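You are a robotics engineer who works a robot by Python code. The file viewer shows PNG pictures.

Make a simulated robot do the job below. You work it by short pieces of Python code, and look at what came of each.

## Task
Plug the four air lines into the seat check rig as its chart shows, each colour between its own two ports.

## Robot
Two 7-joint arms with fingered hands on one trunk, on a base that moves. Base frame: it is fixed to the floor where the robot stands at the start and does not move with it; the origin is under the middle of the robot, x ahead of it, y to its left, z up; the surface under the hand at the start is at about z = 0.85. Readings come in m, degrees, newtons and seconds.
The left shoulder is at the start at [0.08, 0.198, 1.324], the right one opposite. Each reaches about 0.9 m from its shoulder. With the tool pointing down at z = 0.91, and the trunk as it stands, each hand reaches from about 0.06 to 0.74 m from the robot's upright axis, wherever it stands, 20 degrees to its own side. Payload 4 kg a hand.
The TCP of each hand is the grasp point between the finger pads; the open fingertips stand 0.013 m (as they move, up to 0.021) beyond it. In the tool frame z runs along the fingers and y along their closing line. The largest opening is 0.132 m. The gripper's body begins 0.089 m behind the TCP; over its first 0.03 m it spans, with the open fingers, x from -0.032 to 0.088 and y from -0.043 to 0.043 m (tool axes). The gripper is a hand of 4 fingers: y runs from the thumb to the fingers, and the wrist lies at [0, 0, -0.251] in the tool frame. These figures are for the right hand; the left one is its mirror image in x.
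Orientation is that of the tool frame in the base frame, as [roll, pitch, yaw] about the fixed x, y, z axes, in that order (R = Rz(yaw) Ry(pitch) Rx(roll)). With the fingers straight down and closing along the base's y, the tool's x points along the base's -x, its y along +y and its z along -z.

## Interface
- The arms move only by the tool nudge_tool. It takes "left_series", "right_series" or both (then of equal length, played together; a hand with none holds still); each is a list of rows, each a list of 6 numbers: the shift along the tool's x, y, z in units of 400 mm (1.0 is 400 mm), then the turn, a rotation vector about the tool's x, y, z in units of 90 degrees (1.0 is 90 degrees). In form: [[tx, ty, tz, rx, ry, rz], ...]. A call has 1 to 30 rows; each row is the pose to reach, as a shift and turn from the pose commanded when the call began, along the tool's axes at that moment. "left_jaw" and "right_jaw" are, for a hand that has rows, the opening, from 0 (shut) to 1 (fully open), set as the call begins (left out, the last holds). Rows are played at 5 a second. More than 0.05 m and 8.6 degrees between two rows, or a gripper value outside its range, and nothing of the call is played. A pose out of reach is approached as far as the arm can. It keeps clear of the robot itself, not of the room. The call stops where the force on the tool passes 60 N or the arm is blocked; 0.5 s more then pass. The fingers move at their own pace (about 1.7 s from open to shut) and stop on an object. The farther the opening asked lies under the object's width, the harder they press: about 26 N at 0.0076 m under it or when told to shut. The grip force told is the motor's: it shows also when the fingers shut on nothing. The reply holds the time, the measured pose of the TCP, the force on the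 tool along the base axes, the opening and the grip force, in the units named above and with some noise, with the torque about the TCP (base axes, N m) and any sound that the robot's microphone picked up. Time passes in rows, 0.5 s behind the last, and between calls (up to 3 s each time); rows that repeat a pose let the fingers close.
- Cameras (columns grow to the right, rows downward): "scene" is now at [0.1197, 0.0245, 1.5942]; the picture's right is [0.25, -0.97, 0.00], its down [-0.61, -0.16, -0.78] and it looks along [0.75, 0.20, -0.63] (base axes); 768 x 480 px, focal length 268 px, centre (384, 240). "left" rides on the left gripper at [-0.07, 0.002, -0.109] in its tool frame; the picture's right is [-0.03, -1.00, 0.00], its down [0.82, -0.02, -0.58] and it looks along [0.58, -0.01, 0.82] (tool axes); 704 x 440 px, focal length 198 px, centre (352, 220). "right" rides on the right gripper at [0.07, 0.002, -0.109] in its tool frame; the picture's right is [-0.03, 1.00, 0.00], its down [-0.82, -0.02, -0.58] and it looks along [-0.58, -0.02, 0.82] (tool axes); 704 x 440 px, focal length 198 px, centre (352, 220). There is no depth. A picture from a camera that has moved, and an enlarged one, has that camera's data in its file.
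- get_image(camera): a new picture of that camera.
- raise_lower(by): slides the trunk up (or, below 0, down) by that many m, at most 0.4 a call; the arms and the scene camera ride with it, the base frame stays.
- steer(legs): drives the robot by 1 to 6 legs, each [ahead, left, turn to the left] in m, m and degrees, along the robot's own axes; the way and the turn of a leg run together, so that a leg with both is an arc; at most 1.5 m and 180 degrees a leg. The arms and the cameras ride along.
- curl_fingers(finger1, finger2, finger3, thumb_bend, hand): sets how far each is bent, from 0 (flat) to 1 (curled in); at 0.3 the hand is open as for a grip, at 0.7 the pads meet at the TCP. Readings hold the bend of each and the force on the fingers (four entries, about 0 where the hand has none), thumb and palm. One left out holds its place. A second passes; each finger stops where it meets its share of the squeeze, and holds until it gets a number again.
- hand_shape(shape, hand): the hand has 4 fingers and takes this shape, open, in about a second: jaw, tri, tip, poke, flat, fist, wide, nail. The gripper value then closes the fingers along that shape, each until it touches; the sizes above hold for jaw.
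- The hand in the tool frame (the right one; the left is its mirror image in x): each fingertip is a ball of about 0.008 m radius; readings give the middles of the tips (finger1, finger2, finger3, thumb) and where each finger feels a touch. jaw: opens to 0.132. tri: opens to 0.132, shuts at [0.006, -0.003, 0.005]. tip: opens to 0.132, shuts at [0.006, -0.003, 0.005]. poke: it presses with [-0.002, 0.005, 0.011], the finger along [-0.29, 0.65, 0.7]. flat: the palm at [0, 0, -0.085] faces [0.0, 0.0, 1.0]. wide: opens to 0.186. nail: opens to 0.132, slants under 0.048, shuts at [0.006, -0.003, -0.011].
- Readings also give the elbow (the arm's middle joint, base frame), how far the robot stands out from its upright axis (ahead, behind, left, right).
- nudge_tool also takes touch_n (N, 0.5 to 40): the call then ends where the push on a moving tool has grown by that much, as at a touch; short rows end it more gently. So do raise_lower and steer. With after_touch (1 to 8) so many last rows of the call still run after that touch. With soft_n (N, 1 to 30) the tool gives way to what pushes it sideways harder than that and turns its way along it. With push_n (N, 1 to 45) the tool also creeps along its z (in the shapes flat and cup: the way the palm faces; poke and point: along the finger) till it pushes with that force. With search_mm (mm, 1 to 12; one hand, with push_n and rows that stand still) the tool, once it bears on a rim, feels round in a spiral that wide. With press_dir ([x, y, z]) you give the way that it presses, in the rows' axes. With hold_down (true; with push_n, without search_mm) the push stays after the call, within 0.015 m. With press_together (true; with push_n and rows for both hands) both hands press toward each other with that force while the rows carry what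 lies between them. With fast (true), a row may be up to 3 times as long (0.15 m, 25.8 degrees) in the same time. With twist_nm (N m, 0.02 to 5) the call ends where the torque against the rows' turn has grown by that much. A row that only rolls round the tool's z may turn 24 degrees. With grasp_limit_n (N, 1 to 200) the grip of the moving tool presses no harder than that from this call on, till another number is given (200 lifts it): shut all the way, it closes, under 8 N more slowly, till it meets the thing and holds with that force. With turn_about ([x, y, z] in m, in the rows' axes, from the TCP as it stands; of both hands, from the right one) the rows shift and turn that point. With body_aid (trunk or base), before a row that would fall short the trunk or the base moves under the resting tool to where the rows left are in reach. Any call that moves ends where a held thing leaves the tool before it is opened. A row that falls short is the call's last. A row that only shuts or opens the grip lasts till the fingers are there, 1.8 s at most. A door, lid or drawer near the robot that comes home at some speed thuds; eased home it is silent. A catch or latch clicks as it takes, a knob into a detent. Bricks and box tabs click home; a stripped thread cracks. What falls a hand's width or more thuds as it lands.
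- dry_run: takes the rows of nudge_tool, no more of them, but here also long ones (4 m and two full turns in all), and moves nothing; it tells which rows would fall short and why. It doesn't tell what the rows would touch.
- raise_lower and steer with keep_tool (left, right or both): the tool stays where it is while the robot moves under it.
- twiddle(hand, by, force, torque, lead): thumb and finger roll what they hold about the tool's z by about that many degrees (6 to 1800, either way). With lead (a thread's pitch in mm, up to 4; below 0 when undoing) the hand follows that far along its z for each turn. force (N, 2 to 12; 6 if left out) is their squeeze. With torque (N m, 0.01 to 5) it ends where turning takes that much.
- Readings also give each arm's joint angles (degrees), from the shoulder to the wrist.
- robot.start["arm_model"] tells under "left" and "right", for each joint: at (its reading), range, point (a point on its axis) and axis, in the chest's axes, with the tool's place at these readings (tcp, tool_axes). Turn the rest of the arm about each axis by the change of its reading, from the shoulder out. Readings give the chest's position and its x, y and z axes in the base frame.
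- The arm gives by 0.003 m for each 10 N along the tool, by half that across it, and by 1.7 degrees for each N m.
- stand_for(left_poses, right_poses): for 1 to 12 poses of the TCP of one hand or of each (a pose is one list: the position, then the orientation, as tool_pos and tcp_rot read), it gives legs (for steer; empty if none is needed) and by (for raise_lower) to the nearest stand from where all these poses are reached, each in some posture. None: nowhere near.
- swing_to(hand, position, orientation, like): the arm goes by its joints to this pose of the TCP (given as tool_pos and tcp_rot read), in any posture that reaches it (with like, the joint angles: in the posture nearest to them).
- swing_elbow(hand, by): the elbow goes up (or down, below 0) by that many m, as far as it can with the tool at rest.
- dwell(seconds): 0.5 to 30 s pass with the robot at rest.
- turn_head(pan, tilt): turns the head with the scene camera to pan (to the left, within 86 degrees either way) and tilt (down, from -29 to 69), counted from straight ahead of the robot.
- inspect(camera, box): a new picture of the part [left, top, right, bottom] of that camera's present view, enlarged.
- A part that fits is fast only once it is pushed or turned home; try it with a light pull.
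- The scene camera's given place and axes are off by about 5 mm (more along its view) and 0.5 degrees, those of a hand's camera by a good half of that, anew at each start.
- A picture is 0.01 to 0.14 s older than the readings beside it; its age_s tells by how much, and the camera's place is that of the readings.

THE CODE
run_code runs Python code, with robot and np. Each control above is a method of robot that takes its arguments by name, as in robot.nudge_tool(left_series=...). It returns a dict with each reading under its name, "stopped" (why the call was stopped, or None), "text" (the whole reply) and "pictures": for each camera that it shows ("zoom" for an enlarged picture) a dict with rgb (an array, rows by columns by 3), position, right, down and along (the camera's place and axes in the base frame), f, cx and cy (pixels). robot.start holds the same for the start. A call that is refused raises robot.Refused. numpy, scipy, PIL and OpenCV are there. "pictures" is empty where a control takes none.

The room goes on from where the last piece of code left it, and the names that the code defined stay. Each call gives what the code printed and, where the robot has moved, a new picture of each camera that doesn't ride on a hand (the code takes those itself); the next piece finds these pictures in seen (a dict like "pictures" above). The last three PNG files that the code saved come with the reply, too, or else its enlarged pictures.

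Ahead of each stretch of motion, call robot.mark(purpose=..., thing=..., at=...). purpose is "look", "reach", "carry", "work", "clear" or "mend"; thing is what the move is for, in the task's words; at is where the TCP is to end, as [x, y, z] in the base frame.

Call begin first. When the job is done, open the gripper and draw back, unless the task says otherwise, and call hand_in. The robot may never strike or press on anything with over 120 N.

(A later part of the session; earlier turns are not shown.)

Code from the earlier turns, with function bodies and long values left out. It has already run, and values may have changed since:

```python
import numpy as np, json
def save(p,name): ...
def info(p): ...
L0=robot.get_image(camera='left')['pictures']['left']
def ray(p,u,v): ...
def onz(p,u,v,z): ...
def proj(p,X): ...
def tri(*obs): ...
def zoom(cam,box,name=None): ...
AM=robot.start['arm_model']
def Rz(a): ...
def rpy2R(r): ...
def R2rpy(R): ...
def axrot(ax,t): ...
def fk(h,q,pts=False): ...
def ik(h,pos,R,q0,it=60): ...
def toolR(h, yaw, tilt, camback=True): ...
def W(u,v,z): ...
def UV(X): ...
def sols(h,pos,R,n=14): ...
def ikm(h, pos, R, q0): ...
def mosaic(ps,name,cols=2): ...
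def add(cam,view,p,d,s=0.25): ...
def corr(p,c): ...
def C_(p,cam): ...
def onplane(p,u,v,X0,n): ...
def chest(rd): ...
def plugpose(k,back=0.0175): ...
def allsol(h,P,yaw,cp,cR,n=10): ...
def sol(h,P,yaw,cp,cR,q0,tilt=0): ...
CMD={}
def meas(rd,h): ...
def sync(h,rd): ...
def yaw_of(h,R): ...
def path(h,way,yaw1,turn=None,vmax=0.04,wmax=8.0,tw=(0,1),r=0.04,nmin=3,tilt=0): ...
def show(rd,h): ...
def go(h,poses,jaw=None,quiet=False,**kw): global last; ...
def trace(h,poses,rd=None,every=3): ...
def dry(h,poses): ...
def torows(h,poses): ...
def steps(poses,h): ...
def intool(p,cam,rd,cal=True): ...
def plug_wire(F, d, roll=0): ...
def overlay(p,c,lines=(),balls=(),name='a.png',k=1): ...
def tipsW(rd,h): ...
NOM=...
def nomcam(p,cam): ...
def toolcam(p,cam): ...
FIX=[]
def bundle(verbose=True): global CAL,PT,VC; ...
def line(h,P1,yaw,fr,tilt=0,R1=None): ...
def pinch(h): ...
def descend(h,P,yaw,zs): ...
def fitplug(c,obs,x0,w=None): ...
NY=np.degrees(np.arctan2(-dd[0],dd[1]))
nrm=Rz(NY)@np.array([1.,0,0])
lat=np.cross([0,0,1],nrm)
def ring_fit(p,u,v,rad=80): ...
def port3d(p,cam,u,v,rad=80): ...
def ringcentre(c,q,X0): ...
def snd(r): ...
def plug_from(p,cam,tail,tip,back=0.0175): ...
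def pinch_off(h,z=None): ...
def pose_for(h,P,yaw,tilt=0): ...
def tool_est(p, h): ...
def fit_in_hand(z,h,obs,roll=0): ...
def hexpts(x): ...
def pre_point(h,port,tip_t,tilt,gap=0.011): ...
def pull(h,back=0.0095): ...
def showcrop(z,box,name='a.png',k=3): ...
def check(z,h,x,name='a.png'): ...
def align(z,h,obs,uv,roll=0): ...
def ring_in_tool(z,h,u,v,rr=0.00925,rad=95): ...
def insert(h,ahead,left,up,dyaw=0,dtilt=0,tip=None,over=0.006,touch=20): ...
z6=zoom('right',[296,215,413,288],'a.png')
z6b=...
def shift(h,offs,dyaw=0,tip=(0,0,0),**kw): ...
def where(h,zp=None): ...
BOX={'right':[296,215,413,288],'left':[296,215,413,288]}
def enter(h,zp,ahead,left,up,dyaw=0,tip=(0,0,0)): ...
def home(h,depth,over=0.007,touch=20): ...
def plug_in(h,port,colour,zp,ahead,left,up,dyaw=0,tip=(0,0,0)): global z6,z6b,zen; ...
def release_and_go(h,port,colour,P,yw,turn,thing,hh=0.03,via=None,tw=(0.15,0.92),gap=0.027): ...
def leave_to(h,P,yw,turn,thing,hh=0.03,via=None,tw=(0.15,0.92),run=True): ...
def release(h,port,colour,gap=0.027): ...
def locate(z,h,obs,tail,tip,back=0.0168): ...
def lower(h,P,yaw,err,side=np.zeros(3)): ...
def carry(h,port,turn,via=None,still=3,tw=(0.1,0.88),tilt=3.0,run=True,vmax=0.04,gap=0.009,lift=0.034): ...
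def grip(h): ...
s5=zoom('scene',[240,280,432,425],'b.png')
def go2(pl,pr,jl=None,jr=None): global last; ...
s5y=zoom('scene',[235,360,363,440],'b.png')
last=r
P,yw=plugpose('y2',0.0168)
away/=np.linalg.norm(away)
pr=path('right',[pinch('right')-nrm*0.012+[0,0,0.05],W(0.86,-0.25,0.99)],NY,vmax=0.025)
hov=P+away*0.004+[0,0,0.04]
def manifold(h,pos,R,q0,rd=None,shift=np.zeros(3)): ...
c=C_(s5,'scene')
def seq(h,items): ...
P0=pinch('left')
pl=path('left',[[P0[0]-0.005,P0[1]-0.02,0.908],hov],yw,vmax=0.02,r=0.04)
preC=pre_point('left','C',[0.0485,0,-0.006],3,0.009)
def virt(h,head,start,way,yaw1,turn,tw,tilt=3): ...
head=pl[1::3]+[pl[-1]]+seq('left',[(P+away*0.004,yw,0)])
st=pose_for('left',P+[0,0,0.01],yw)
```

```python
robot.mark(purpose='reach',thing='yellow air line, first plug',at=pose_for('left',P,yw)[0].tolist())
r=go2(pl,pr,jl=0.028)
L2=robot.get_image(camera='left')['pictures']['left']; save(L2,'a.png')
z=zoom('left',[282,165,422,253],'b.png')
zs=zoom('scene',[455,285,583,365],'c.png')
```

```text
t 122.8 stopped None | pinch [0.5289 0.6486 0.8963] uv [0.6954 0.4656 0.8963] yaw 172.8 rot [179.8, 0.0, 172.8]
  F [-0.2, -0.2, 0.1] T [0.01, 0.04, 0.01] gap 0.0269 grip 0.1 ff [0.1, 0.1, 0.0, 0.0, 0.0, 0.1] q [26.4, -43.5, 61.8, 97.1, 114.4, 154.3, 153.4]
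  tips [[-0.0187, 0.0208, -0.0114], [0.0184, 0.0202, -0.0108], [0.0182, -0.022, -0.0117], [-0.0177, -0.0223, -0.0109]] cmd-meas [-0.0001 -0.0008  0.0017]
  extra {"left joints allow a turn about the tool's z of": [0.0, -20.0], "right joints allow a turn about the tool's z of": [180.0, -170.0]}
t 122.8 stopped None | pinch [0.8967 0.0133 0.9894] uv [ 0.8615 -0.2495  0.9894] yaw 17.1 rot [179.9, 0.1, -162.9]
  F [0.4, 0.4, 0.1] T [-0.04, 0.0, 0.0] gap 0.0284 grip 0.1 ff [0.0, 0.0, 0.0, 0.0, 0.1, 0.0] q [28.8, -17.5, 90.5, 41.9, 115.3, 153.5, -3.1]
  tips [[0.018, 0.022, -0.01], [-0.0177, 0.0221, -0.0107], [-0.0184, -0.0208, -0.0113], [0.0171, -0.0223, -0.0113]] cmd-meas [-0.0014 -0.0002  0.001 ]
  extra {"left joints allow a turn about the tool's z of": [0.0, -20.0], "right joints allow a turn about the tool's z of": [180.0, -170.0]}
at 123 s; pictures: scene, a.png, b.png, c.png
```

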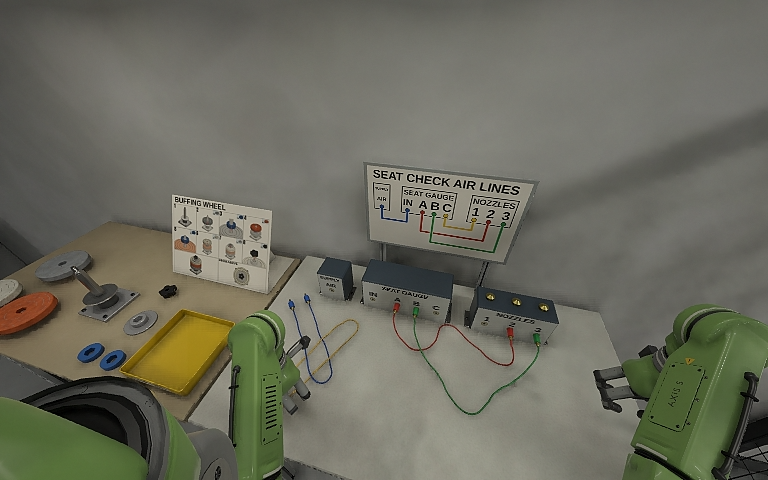

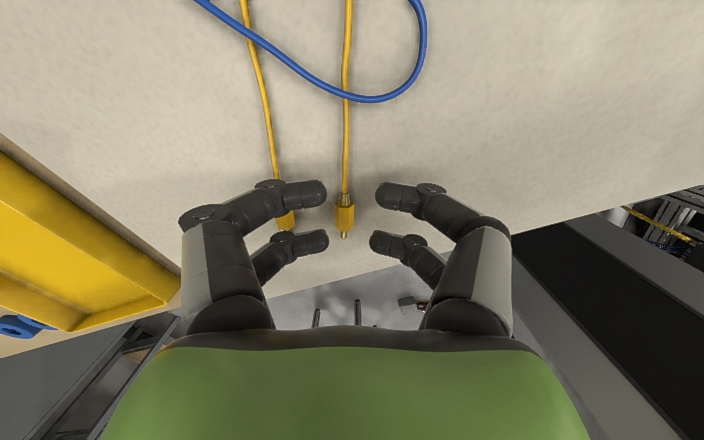

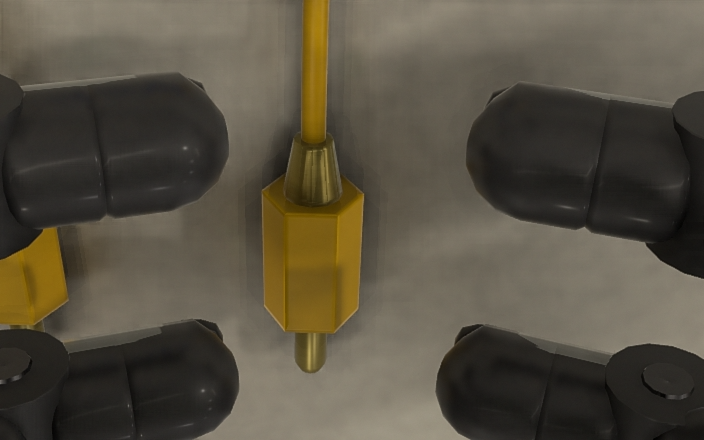

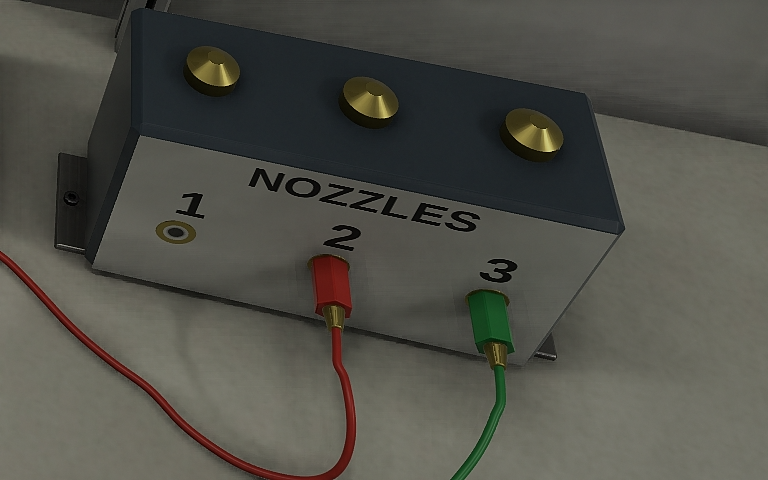

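```python
zr=zoom('right',[282,165,422,253])
ft=np.array(last['left_fingertips'])
NOM['left']=dict(position=np.array([-0.07,0.002,-0.109]),right=np.array([-0.0245,-0.9997,0.0006]),down=np.array([0.8161,-0.0204,-0.5775]),along=np.array([0.5775,-0.0137,0.8163]))
for p_,rd in ((L0,robot.start),(L2,last)): print(info(intool(p_,'left',rd,False)))
yy=0.0269/2+0.008
for X,(u,v) in [((-0.018,yy,-0.011),(159,142)),((-0.018,-yy,-0.011),(537,153)),((0.018,yy,-0.011),(179,381)),((0.018,-yy,-0.011),(496,385))]:
    FIX.append(('left',nomcam(z,'left'),np.array(X),u,v,0.6))
add('left','L2',z,{'y2b':(315,138),'y2t':(310,366)},0.4)
add('scene','S5',s5y,{'y1t':(159,231),'y2t':(230,321),'y1b':(256,138),'y2b':(329,219)},0.3)
add('scene','S6',zs,{'1':(176,232)},0.15)
s=bundle(1); print(VC['L2'],VC['S5'],PT['y2b'],PT['y2t'])
yr=0.0284/2+0.008
a=overlay(z,toolcam(z,'left'),[],[(np.array([sx*0.018,sy*yy,-0.011]),0.008) for sx in (1,-1) for sy in (1,-1)],None,1)
b=overlay(zr,toolcam(zr,'right'),[],[(np.array([sx*0.018,sy*yr,-0.011]),0.008) for sx in (1,-1) for sy in (1,-1)],None,1); mosaic([a,b],'a.png')
oy={'rL':(262,190),'rTL':(286,213),'rTR':(337,215),'rR':(364,193),'fL':(264,305),'fTL':(285,332),'fTR':(334,333),'fR':(359,309)}
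oy={{'L':'R','TL':'TR','TR':'TL','R':'L'}[k[1:]].join([k[0],'']):v for k,v in oy.items()} if False else oy
P2,yw2,err=locate(z,'left',oy,(315,138),(310,366)); print(plugpose('y2',0.0168),err)
```

```text
{'position': [-0.0711, 0.002, -0.1095], 'right': [-0.0237, -0.9997, 0.0016], 'down': [0.8159, -0.0202, -0.5779], 'along': [0.5778, -0.0125, 0.8161], 'f': 197.6, 'cx': 352.0, 'cy': 220.0, 'age_s': 0.043, 'rgb': (440, 704, 3)}
{'position': [-0.0688, 0.0017, -0.1101], 'right': [-0.0253, -0.9996, -0.0011], 'down': [0.8162, -0.02, -0.5775], 'along': [0.5773, -0.0155, 0.8165], 'f': 197.6, 'cx': 352.0, 'cy': 220.0, 'age_s': 0.03, 'rgb': (440, 704, 3)}
rms 0.36019623366614106 plug z, port z [0.8577 0.8999]
scene [-0.3624  0.1651  0.0984] [-0.0012 -0.0005 -0.0037]
left [ 0.1482  0.4369 -0.3298] [ 0.0005  0.0008 -0.0028]
right [ 0.1425  0.0797 -0.0775] [-0.0016  0.0005  0.0016]
1 [0.9776 0.2976 0.8999] [ 1.0219 -0.0013  0.8999]
2 [0.9977 0.2305 0.8999] [ 1.0215 -0.0713  0.8999]
3 [1.0179 0.1636 0.8999] [ 1.0213 -0.1412  0.8999]
A [0.9025 0.5469 0.8998] [1.023  0.2591 0.8998]
AIR [0.8387 0.7578 0.8999] [1.0236 0.4795 0.8999]
B [0.9198 0.4895 0.8998] [1.0227 0.1992 0.8998]
C [0.937  0.4318 0.8999] [1.0223 0.1389 0.8999]
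IN [0.8793 0.6235 0.8999] [1.0231 0.3392 0.8999]
[ 0.0002  0.0007 -0.0001  0.001  -0.0002 -0.    ] [-0.0004  0.0001  0.      0.      0.0001 -0.    ] [0.5456 0.6505 0.8581] [0.4986 0.6564 0.8576]
face [0.0261 0.0045 0.0166] dir [ 0.3833 -0.0205 -0.9234] nose down -67.4 axis at pinch [0.018  0.0049 0.0363] tip [0.0315 0.0042 0.0037] rms 2.30
flat fit [0.5292 0.6541 0.8572] yaw 173.5 ends yaw 172.4 rms 55.54 free fit z 0.8690
(array([0.5289, 0.6526, 0.8578]), np.float64(172.78523157380124)) [ 0.0005 -0.0006  0.0011]
at 123 s; pictures: a.png
```

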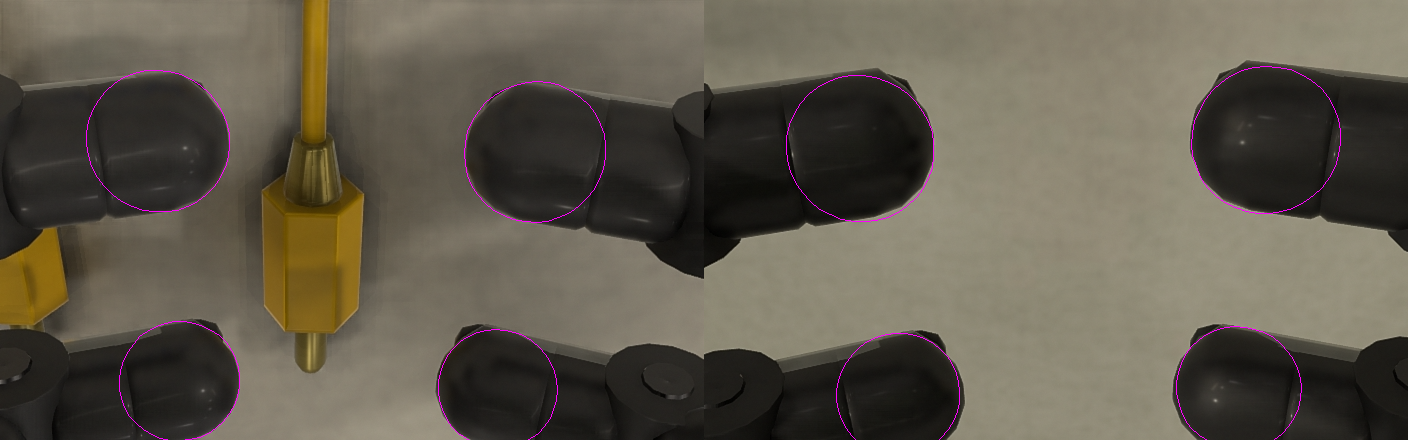

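```python
oy={'rR':(262,190),'rTR':(286,213),'rTL':(337,215),'rL':(364,193),'fR':(264,305),'fTR':(285,332),'fTL':(334,333),'fL':(359,309)}
P2,yw2,err=locate(z,'left',oy,(315,138),(310,366)); print(plugpose('y2',0.0168),err)
if np.linalg.norm(P2-plugpose('y2',0.0168)[0])<0.004:
    r=lower('left',P2,yw2,err,side=away*0.0038)
    z=zoom('left',[252,160,462,291],'a.png')
```

```text
face [0.036  0.0049 0.0301] dir [ 1.      0.0023 -0.0038] nose down -0.2 axis at pinch [0.018  0.0048 0.0301] tip [0.05   0.0049 0.03  ] rms 0.48
flat fit [0.5297 0.654  0.8572] yaw 172.6 ends yaw 172.4 rms 0.75 free fit z 0.8556
(array([0.5289, 0.6526, 0.8578]), np.float64(172.78523157380124)) [ 0.0005 -0.0006  0.0011]
(np.float64(0.006000000000000005), np.float64(0.1546810521021061))
14 rows: every row is in reach
t 126.1 stopped stopped in row 13 (left hand): the force on the tool changed by as much as was asked; the commanded pose now lies on the row's line, as far along as the tool got | pinch [0.5298 0.65   0.8582] uv [0.6967 0.4667 0.8582] yaw 172.8 rot [179.8, 0.0, 172.8]
  F [-0.2, -0.3, 2.8] T [-0.04, -0.05, 0.03] gap 0.0278 grip 0.1 ff [0.4, 0.4, 0.5, 0.1, 0.8, 0.0] q [26.5, -37.4, 49.1, 100.2, 121.6, 145.7, 160.5]
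  tips [[-0.0192, 0.0221, -0.0114], [0.0179, 0.0217, -0.0112], [0.0182, -0.022, -0.0117], [-0.0177, -0.0223, -0.0109]] cmd-meas [0. 0. 0.]
  extra {'left_touch': [[-0.0182, 0.0169, -0.0028], [0.0181, 0.0162, -0.0036], [0.0182, -0.0171, -0.0027], [-0.0172, -0.0217, -0.0034]], "left joints allow a turn about the tool's z of": [40.0, -20.0], 'stopped in row 13 (left hand)': "the force on the tool changed by as much as was asked; the commanded pose now lies on the row's line, as far along as the tool got"}
at 126 s; pictures: scene, a.png
```

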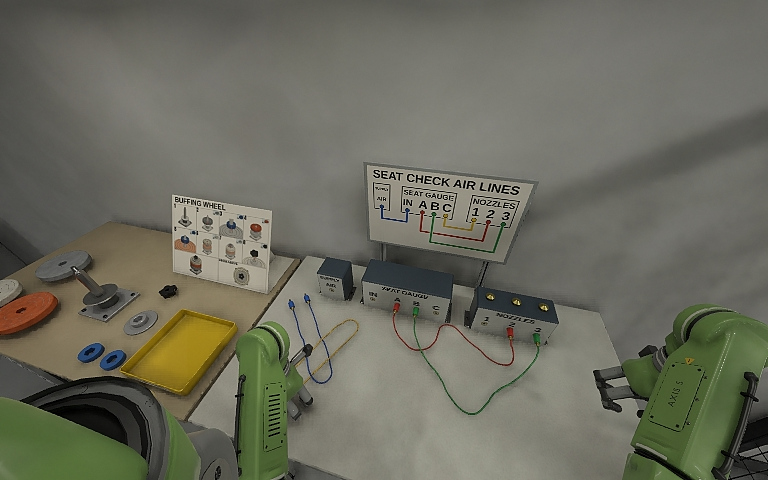

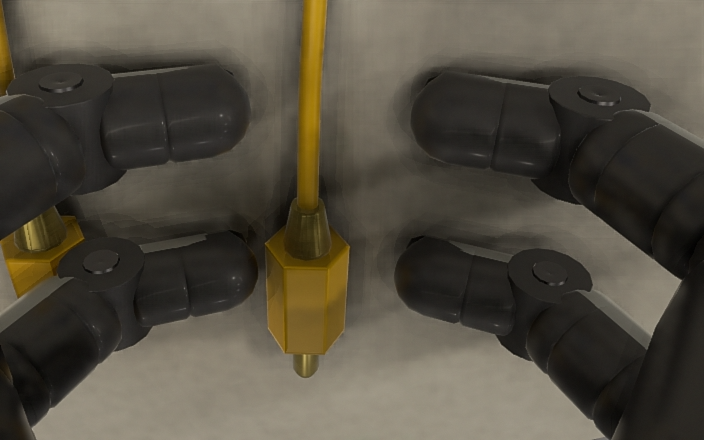

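```python
THING='yellow air line, first plug,'
kw=dict(via=[W(0.735,0.385,0.892)],lift=0.018,tw=(0.06,0.88))
ps=carry('left','C',-156,still=0,run=False,**kw); still=int(np.clip(30-len(ps),0,3)); print(still)
p,R=CMD['left']; r=go('left',[(p,R)]*(7-still),jaw=0.0)
r=carry('left','C',-156,still=still,**kw)
print(last['chest position'],last['trunk travel left (down, up)'])
L3=robot.get_image(camera='left')['pictures']['left']; save(L3,'a.png')
BOX['left']=[292,212,409,285]
z=zoom('left',BOX['left'],'b.png')
zs=zoom('scene',[240,280,464,420],'c.png')
```

```text
26 (np.float64(0.03336830039133606), np.float64(7.846147799556769))
27 rows: every row is in reach
3
t 127.4 stopped None | pinch [0.5301 0.6501 0.8574] uv [0.697  0.4667 0.8574] yaw 172.8 rot [179.8, -0.1, 172.8]
  F [0.5, 0.6, 2.0] T [0.04, -0.06, 0.0] gap 0.0078 grip 0.1 ff [1.3, 0.4, 0.6, 0.0, 0.8, 0.0] q [26.4, -37.5, 49.1, 100.3, 121.4, 145.8, 160.5]
  tips [[-0.0178, 0.0073, -0.0098], [0.0178, 0.016, -0.0106], [0.0181, -0.0151, -0.01], [-0.0182, -0.01, -0.0105]] cmd-meas [-0.0001  0.0005 -0.0003]
  extra {'left_mean force': [-0.13, -0.09, 1.55], 'left_touch': [[-0.0177, 0.0065, -0.0029], [0.0187, 0.0115, -0.0081], [0.0176, -0.011, -0.009], [-0.0177, -0.0098, -0.003]], 'right_mean force': [-0.34, -0.33, -0.17], "left joints allow a turn about the tool's z of": [40.0, -20.0]}
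29 (np.float64(0.03336830039133606), np.float64(7.846147799556769))
27 rows: every row is in reach
t 133.7 stopped None | pinch [0.8988 0.4185 0.9061] uv [0.9819 0.1375 0.9061] yaw 16.6 rot [179.7, -3.0, 16.6]
  F [0.5, 0.6, -0.1] T [0.01, 0.0, 0.0] gap 0.0014 grip 26.2 ff [0.1, 21.9, 22.6, 0.1, 0.1, 0.1] q [-23.4, 14.3, 48.8, 40.9, 134.6, 125.9, 67.9]
  tips [[-0.0179, 0.0035, -0.0112], [0.0181, 0.0135, -0.012], [0.018, -0.0125, -0.0132], [-0.0185, -0.007, -0.0117]] cmd-meas [ 0.0003  0.0014 -0.0012]
  extra {'left_touch': [None, [0.0179, 0.0077, -0.0108], [0.0167, -0.007, -0.0121], None], "left joints allow a turn about the tool's z of": [250.0, -110.0]}
[0.3413, 0.2513, 1.3124] [-0.719, 0.121]
at 136 s; pictures: scene, a.png, b.png, c.png
```

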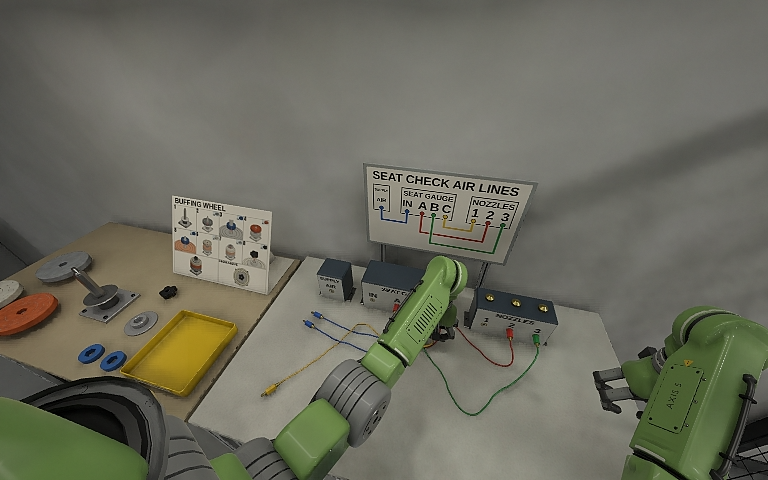

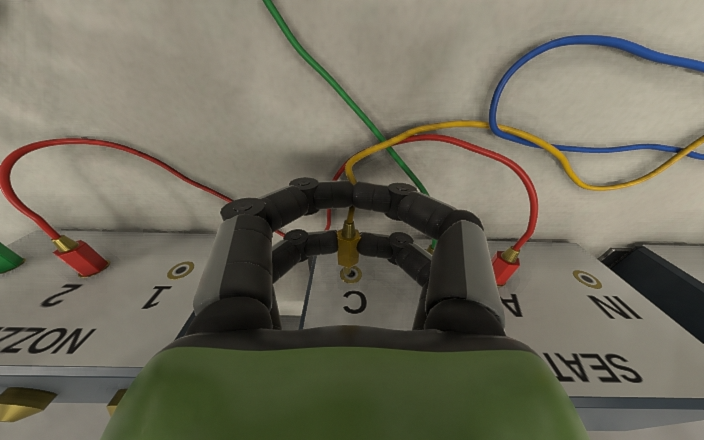

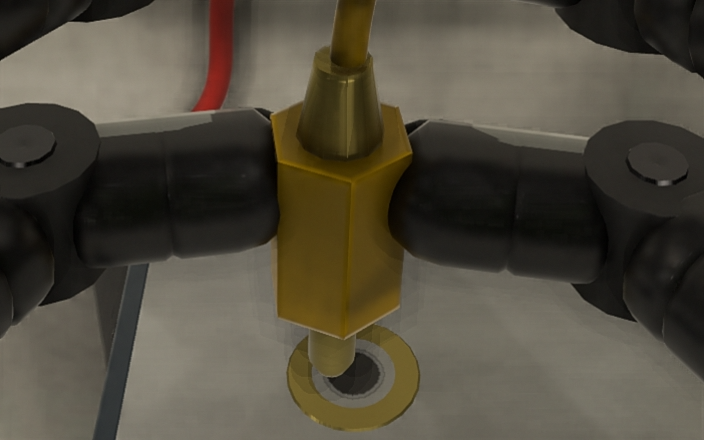

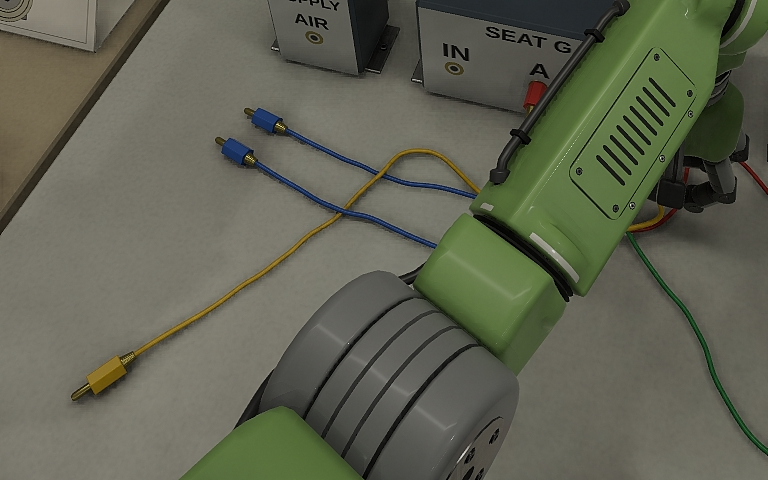

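```python
xin,Xs,Xz,uv=align(z,'left',{'rBR':(272,113),'rR':(277,163),'rTR':(351,182),'rTL':(413,154),'rL':(399,107),'fR':(278,316),'fTR':(344,339),'fTL':(400,308)},(353,373),roll=-0.6)
print(PT['C'],tool_est(z,'left')[0],last['left_tool_pos'],CMD['left'][0])
```

```text
face [ 0.0364  0.0008 -0.0096] dir [ 1.      0.0044 -0.0062] nose down -0.4 axis at pinch [ 0.018   0.0007 -0.0095] tip [ 0.0504  0.0008 -0.0097] rms 0.70
ring px [352.9528 373.2715] by size [ 0.0615 -0.0021 -0.0021] by height [ 0.0588 -0.002  -0.0043] radius by height 0.00907 world [0.9367 0.4314 0.8997]
plug axis vs port: left -0.3 up 3.4 deg
port - tip: ahead 0.0114 left 0.0029 up -0.0069
port - tip: ahead 0.0087 left 0.0029 up -0.0049
[0.937  0.4318 0.8999] [0.8813 0.4126 0.8922] [0.882, 0.414, 0.8926] [0.8823 0.4154 0.8914]
at 136 s; pictures: a.png
```

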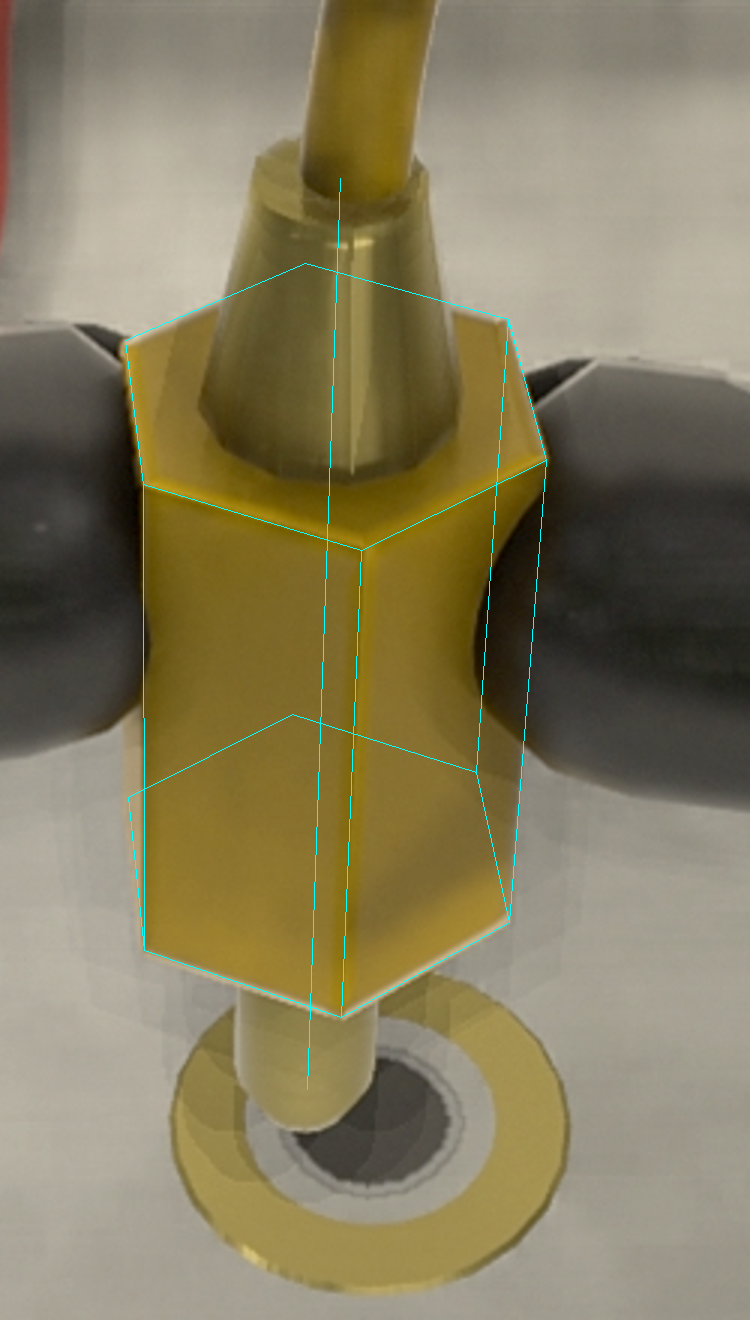

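```python
def shift(h,offs,dyaw=0,dtilt=0,tip=(0,0,0),**kw):
    p,R=CMD[h]; tip=np.array(tip,float); T0=p+R@tip; ps=[]
    for i,(a,l,u) in enumerate(offs):
        g=(i+1)/len(offs); Rn=Rz(dyaw*g)@axrot(lat,-np.radians(dtilt*g))@R; ps.append((T0+nrm*a+lat*l+[0,0,u]-Rn@tip,Rn))
    return go(h,ps,**kw)
r=shift('left',[(0.002,0.001,-0.002),(0.004,0.002,-0.0042),(0.005,0.0024,-0.0052)],dtilt=-2.0,tip=hexpts(xin)['tip'])
z=zoom('left',BOX['left'],'a.png')
```

```text
t 141.2 stopped None | pinch [0.9001 0.4227 0.9022] uv [0.9844 0.1411 0.9022] yaw 16.7 rot [-180.0, -1.1, 16.7]
  F [-0.3, -0.2, -0.4] T [-0.01, 0.02, 0.01] gap 0.0014 grip 25.6 ff [0.0, 21.9, 22.6, 0.0, 0.1, 0.0] q [-22.7, 17.2, 46.9, 38.3, 135.0, 126.3, 67.2]
  tips [[-0.0179, 0.0035, -0.0112], [0.0176, 0.0125, -0.012], [0.018, -0.0125, -0.0132], [-0.0185, -0.007, -0.0117]] cmd-meas [ 0.0027  0.0013 -0.0013]
  extra {'left_touch': [None, [0.0192, 0.0076, -0.0102], [0.0181, -0.0073, -0.0125], None], "left joints allow a turn about the tool's z of": [250.0, -110.0]}
at 142 s; pictures: scene, a.png
```

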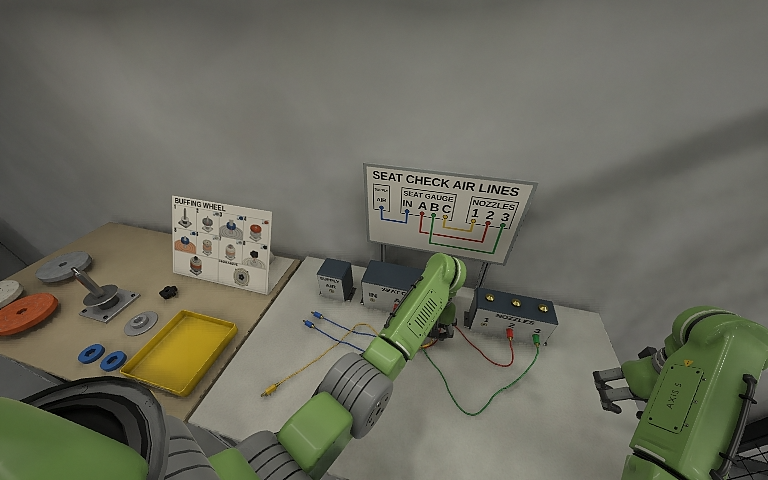

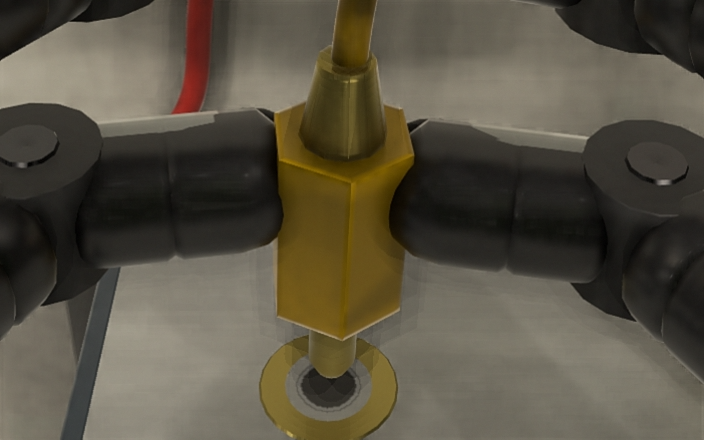

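```python
xin,Xs,Xz,uv=align(z,'left',{'rBR':(275,113),'rR':(279,162),'rTR':(352,182),'rTL':(414.5,155),'rL':(403,108),'fR':(278,316),'fTR':(344,340),'fTL':(400.5,309)},(328.5,385),roll=-0.6)
print(PT['C'],tool_est(z,'left')[0],last['left_tool_pos'],CMD['left'][0])
```

```text
face [ 0.0365  0.0007 -0.0097] dir [ 0.9999  0.0102 -0.0104] nose down -0.6 axis at pinch [ 0.018   0.0005 -0.0095] tip [ 0.0505  0.0008 -0.0098] rms 0.61
ring px [328.1072 385.4082] by size [ 0.0579  0.0013 -0.0072] by height [ 0.0551  0.0013 -0.0095] radius by height 0.00905 world [0.9362 0.4322 0.8997]
plug axis vs port: left -0.5 up 1.7 deg
port - tip: ahead 0.0074 left -0.0005 up -0.0024
port - tip: ahead 0.0046 left -0.0005 up -0.0002
[0.937  0.4318 0.8999] [0.8832 0.4177 0.8892] [0.8833, 0.4177, 0.8893] [0.886 0.419 0.888]
at 142 s; pictures: a.png
```

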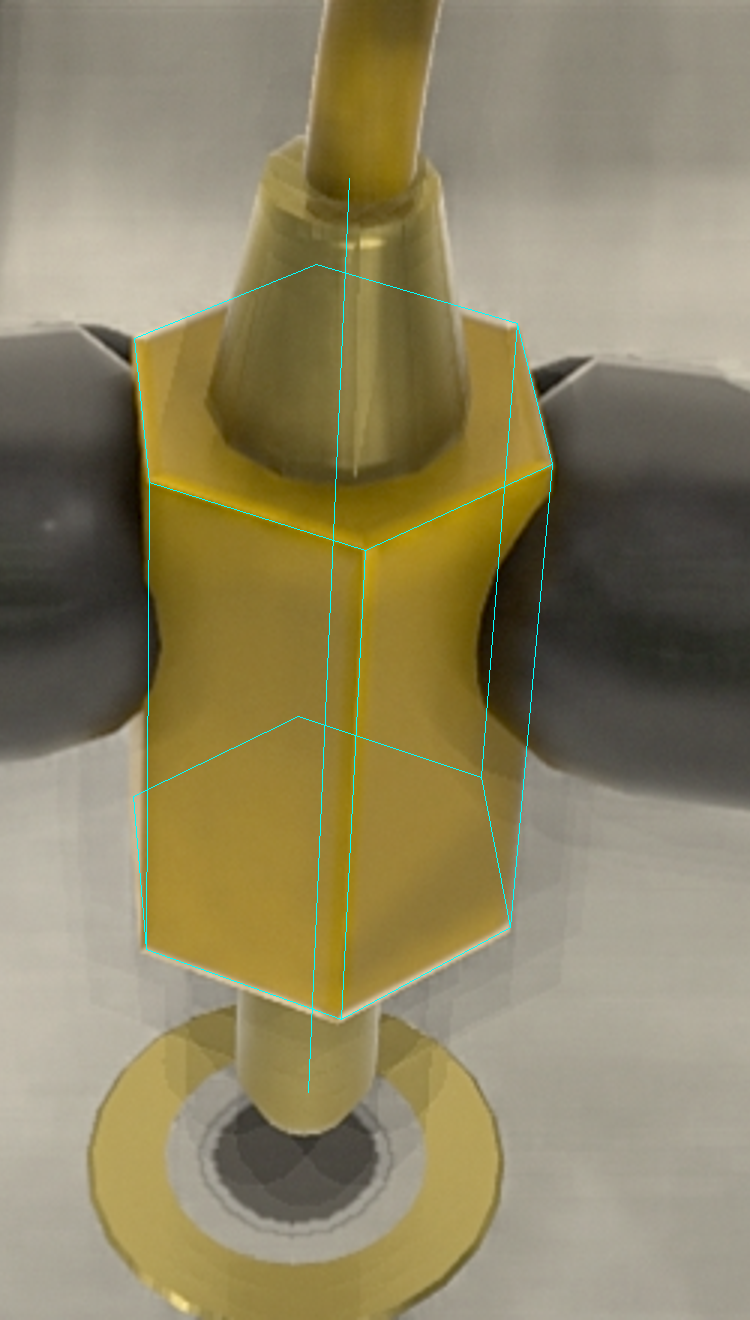

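```python
def plug_in(h,port,colour,zp,ahead,left,up,dyaw=0,tip=(0,0,0)):
    global z6,z6b,zen
    robot.mark(purpose='work',thing='press the %s plug home in port %s'%(colour,port),at=(meas(last,h)[0]+nrm*(ahead+0.014)).tolist())
    depth,zen=enter(h,zp,ahead,left,up,dyaw,tip); save(zen,'a.png')
    if depth<0.0028: print('NOT IN'); return False
    r=home(h,depth,over=0.0065); z6=zoom(h,BOX[h],'b.png')
    if not snd(r): print('NO SNAP'); return False
    F=-np.array(r[h+'_ft_force'])@nrm
    robot.mark(purpose='work',thing='light pull on the %s plug in port %s'%(colour,port),at=(meas(last,h)[0]-nrm*0.001).tolist())
    r=pull(h,back=(0.0016 if r['stopped'] else 0.0033)+0.00036*F); z6b=zoom(h,BOX[h],'c.png'); return True
ok=plug_in('left','C','yellow',z,0.0062,-0.0005,-0.0008)
```

```text
t 144.9 stopped stopped in row 7 (left hand): the force on the tool changed by as much as was asked; the commanded pose now lies on the row's line, as far along as the tool got | pinch [0.9116 0.4252 0.9006] uv [0.9961 0.1401 0.9006] yaw 16.6 rot [-180.0, -1.1, 16.6]
  F [-0.6, 0.8, -0.3] T [0.0, -0.02, -0.02] gap 0.0014 grip 26.2 ff [0.0, 22.1, 23.4, 0.1, 0.0, 0.0] q [-22.3, 20.7, 43.8, 36.7, 136.2, 124.3, 68.0]
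  tips [[-0.0179, 0.0035, -0.0112], [0.0176, 0.0125, -0.012], [0.018, -0.0125, -0.0132], [-0.0185, -0.007, -0.0117]] cmd-meas [0. 0. 0.]
  extra {'left_touch': [None, [0.0187, 0.0079, -0.0108], [0.0181, -0.0073, -0.0127], None], "left joints allow a turn about the tool's z of": [250.0, -110.0], 'stopped in row 7 (left hand)': "the force on the tool changed by as much as was asked; the commanded pose now lies on the row's line, as far along as the tool got"}
depth 0.0057  moved left -0.0010 up -0.0018 F along -0.3
t 148.1 stopped None | pinch [0.9215 0.4269 0.8999] uv [1.006  0.1388 0.8999] yaw 16.8 rot [179.8, -1.1, 16.8]
  F [-12.0, -3.6, 2.5] T [0.05, -0.2, 0.04] gap 0.0013 grip 26.2 ff [0.0, 23.0, 23.5, 0.0, 0.0, 0.1] q [-21.8, 24.7, 40.3, 34.8, 137.5, 122.3, 68.9]
  tips [[-0.0179, 0.0035, -0.0112], [0.0176, 0.0125, -0.012], [0.018, -0.0125, -0.0132], [-0.0185, -0.007, -0.0117]] cmd-meas [0.0042 0.0026 0.0007]
  extra {'left_touch': [None, [0.0187, 0.0079, -0.0114], [0.0182, -0.0071, -0.0124], None], "left joints allow a turn about the tool's z of": [250.0, -110.0], 'heard': 'snap'}
advance 0.0099 of 0.0083 F along -12.5 ['heard: snap']
t 150.2 stopped None | pinch [0.9209 0.427  0.9004] uv [1.0055 0.1391 0.9004] yaw 16.6 rot [-180.0, -1.1, 16.6]
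  F [5.2, 0.5, -2.0] T [-0.03, 0.13, -0.03] gap 0.0009 grip 26.3 ff [0.1, 22.8, 23.1, 0.0, 0.0, 0.0] q [-21.9, 23.2, 41.9, 35.6, 136.6, 123.5, 68.1]
  tips [[-0.0179, 0.0035, -0.0112], [0.0176, 0.0125, -0.012], [0.018, -0.0125, -0.0132], [-0.0185, -0.007, -0.0117]] cmd-meas [-0.0026  0.0002  0.0002]
  extra {'left_mean force': [4.56, 0.52, -1.23], 'left_touch': [None, [0.0182, 0.0081, -0.0107], [0.0177, -0.0071, -0.0135], None], 'right_mean force': [-0.1, -0.16, 0.15], "left joints allow a turn about the tool's z of": [250.0, -110.0]}
moved -0.0005 F along 4.5 []
at 150 s; pictures: scene, a.png, b.png, c.png
```

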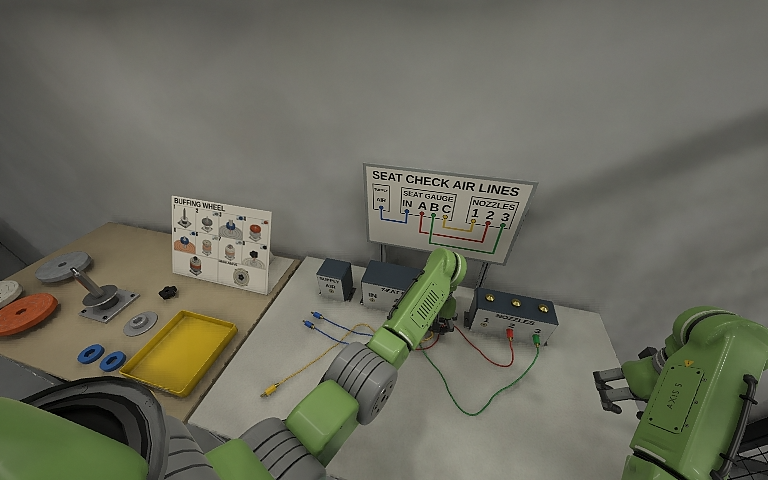

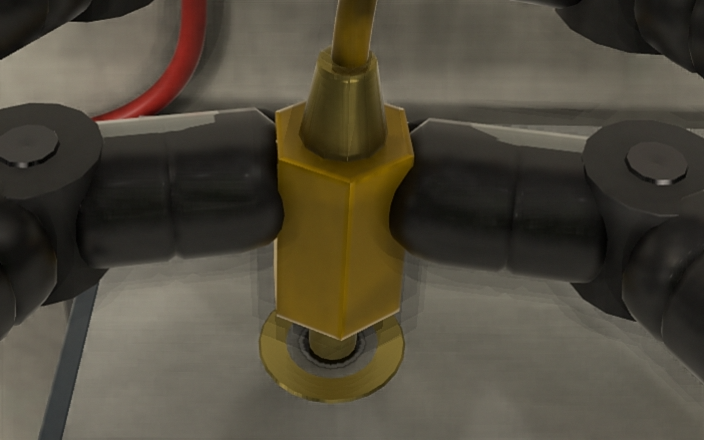

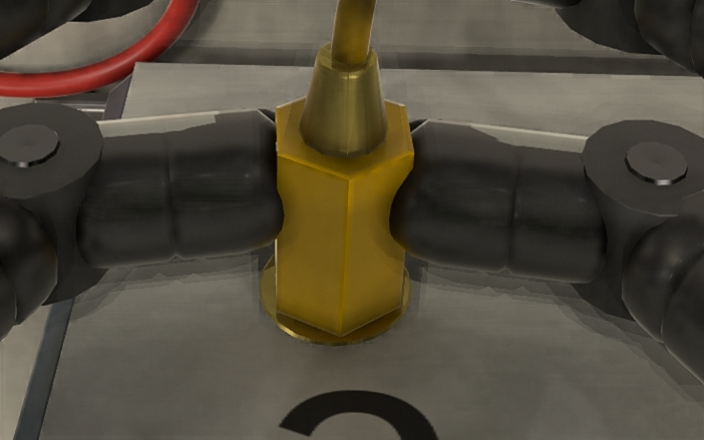

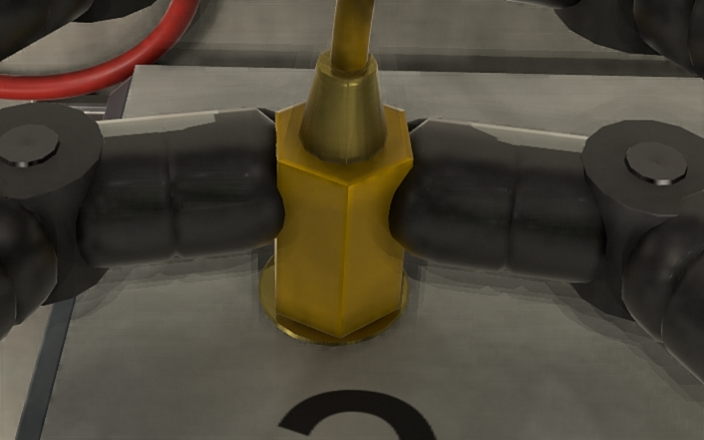

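```python
s7=zoom('scene',[285,295,381,355],'a.png'); print(info(s7))
L4=robot.get_image(camera='left')['pictures']['left']; save(L4,'b.png')
zz=zoom('left',[440,0,704,165],'c.png')
```

```text
{'position': [0.4484, 0.3076, 1.5832], 'right': [0.5325, -0.8464, -0.0021], 'down': [-0.5339, -0.3339, -0.7768], 'along': [0.6568, 0.4148, -0.6297], 'f': 2140.3, 'cx': 792.0, 'cy': -440.0, 'age_s': 0.038, 'rgb': (480, 768, 3)}
at 150 s; pictures: a.png, b.png, c.png
```

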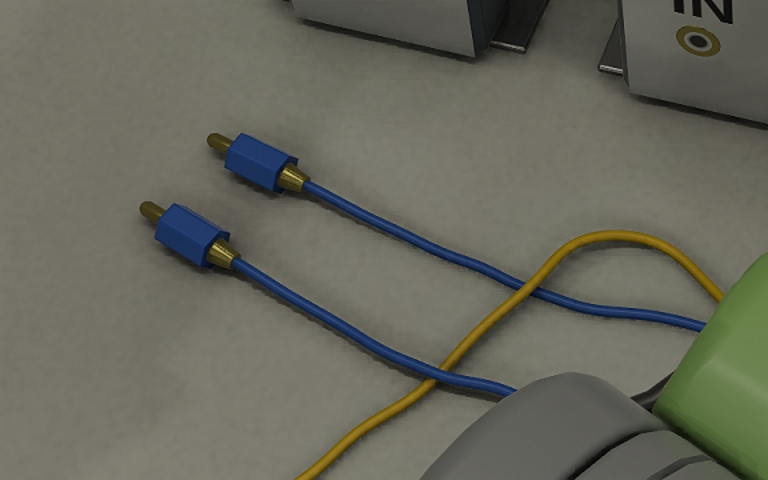

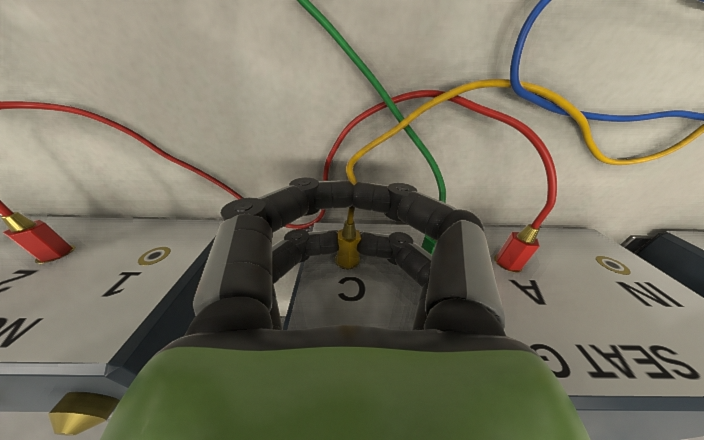

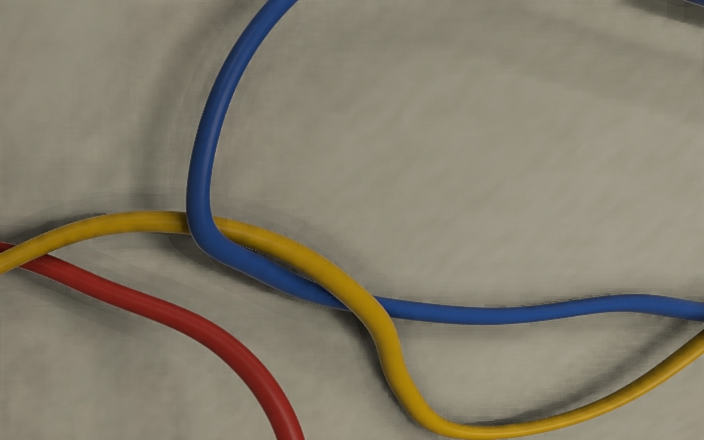

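```python
Pb1,yb1,L1_=plug_from(s7,'scene',(304,184),(210,139),0.0168); Pb2,yb2,L2_=plug_from(s7,'scene',(235,261),(143,207),0.0168)
print(UV(Pb1),yb1-NY,L1_,UV(Pb2),yb2-NY,L2_)
dvec=Rz(yb1)@np.array([1.,0,0]); dd=Pb1-Pb2; print('stagger',dd@dvec,'spacing',np.linalg.norm(dd-dvec*(dd@dvec)))
c=C_(s7,'scene')
for nm,(u,v) in {'y bight':(620,236),'x far':(527,289),'x near':(440,376),'IN':(697,41)}.items(): print(nm,UV(onz(c,u,v,0.855 if nm!='IN' else 0.8998)))
c=C_(L4,'left'); print('hook',UV(onz(c,515,82,0.862)))
```

```text
[0.9504 0.4964 0.8572] 78.37953529590862 0.046764825208859724 [0.913  0.5074 0.8572] 75.00451460109471 0.04739162979992515
stagger -0.0029531248070745735 spacing 0.038876568487807336
y bight [0.9583 0.3524 0.855 ]
x far [0.9274 0.3793 0.855 ]
x near [0.8856 0.3977 0.855 ]
IN [1.0227 0.3394 0.8998]
hook [0.9149 0.2313 0.862 ]
at 150 s; pictures: none, as the robot has not moved
```

```python
dvec=Rz(yb2)@np.array([1.,0,0]); dd=Pb2-Pb1; away=dd-dvec*(dd@dvec); away/=np.linalg.norm(away)
r=release('left','C','yellow')
r=leave_to('left',Pb2+away*0.007,yb2,75,'blue air line, first plug',hh=0.028,via=[W(0.92,0.25,0.945)],tw=(0.2,0.92))
L5=robot.get_image(camera='left')['pictures']['left']; save(L5,'a.png')
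z=zoom('left',[252,150,462,281],'b.png')
```

```text
gap 0.0241 [0.6, 0.2, -0.7] [0.0, 0.0, 0.1, 0.1, 0.0, 0.0]
(np.float64(0.03885742114852496), np.float64(7.991525663979137))
15 rows: every row is in reach
t 155.1 stopped None | pinch [0.719  0.7538 0.885 ] uv [0.908  0.5106 0.885 ] yaw 91.4 rot [-179.8, 0.2, 91.4]
  F [0.8, 0.3, 0.0] T [-0.03, 0.0, 0.01] gap 0.0278 grip 0.1 ff [0.1, 0.0, 0.0, 0.1, 0.0, 0.0] q [19.5, -0.2, 50.1, 58.0, 127.2, 138.5, 91.6]
  tips [[-0.0174, 0.0223, -0.0113], [0.0181, 0.0221, -0.0108], [0.018, -0.0216, -0.0112], [-0.018, -0.0216, -0.0114]] cmd-meas [-0.0009 -0.0018  0.0005]
  extra {"left joints allow a turn about the tool's z of": [280.0, -90.0]}
at 155 s; pictures: scene, a.png, b.png
```

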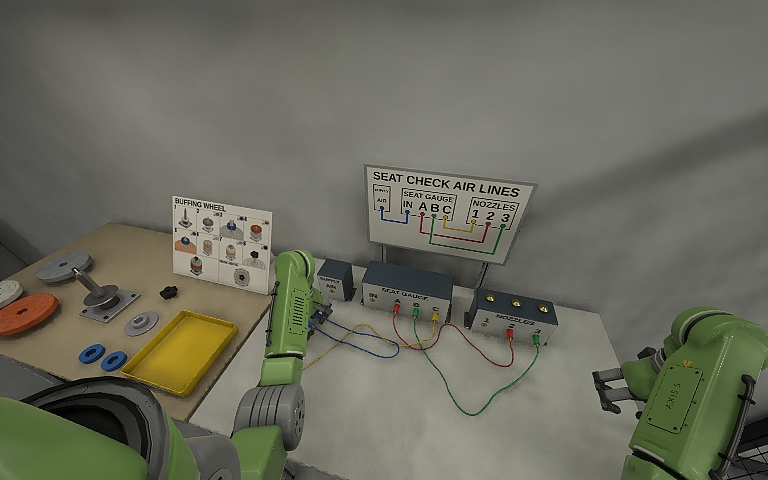

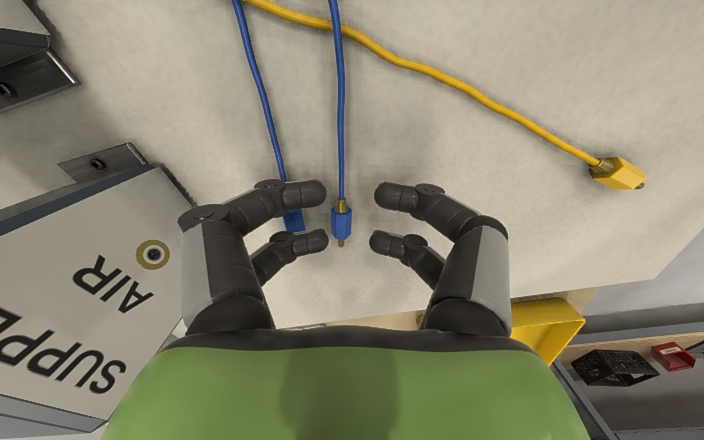

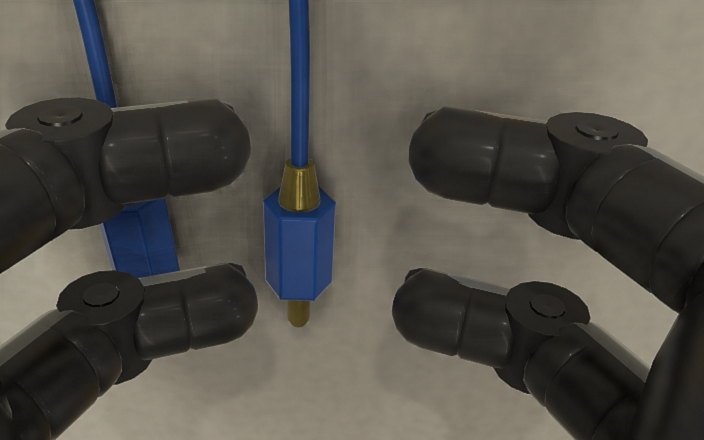

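```python
P2,yw2,err=locate(z,'left',{'rR':(264,201),'rTR':(280,220),'rTL':(317,222),'rL':(336,204),'fR':(266,281),'fTR':(281,299),'fTL':(315,300),'fL':(333,283)},(300,164),(298,321)); print(Pb2,yb2,err)
base=P2+np.r_[err[:2],0]*0.7; R1=toolR('left',yw2,0); ps=[]
for c_,hb in [(0.0075,0.029),(0.0075,0.023),(0.008,0.019),(0.010,0.0168),(0.0125,0.0153),(0.015,0.014),(0.0172,0.0126),(0.019,0.0112),(0.0205,0.0098),(0.0215,0.0086),(0.022,0.0074),(0.0222,0.0062),(0.0222,0.005),(0.0222,0.0038)]:
    X=base+away*c_; X[2]=0.85+hb; ps.append((X-R1@pinch_off('left'),R1))
print(steps(ps,'left')); d=dry('left',ps)
r=go('left',ps,touch_n=3)
z=zoom('left',[252,160,462,291],'a.png')
```

```text
face [0.0364 0.0067 0.0201] dir [0.9999 0.0042 0.0162] nose down 0.9 axis at pinch [0.018  0.0066 0.0198] tip [0.0504 0.0068 0.0204] rms 0.50
flat fit [0.7247 0.7524 0.8572] yaw 91.1 ends yaw 90.9 rms 1.44 free fit z 0.8534
[0.7248 0.7521 0.8572] 91.68533794020607 [-0.0003 -0.0017  0.001 ]
(np.float64(0.0063492829851127105), np.float64(0.6720366417960315))
14 rows: every row is in reach
t 157.2 stopped stopped in row 8 (left hand): the force on the tool changed by as much as was asked; the commanded pose now lies on the row's line, as far along as the tool got | pinch [0.7122 0.7519 0.8652] uv [0.9009 0.5109 0.8652] yaw 90.8 rot [-180.0, -0.1, 90.8]
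  F [0.1, 0.4, 0.5] T [-0.01, 0.0, -0.03] gap 0.0278 grip 0.1 ff [0.1, 0.0, 0.1, 0.0, 0.0, 0.0] q [19.9, -1.5, 47.4, 60.5, 129.8, 134.9, 93.4]
  tips [[-0.0174, 0.0223, -0.0113], [0.0181, 0.0221, -0.0108], [0.018, -0.0216, -0.0112], [-0.018, -0.0216, -0.0114]] cmd-meas [0. 0. 0.]
  extra {"left joints allow a turn about the tool's z of": [280.0, -90.0], 'stopped in row 8 (left hand)': "the force on the tool changed by as much as was asked; the commanded pose now lies on the row's line, as far along as the tool got"}
at 157 s; pictures: scene, a.png
```

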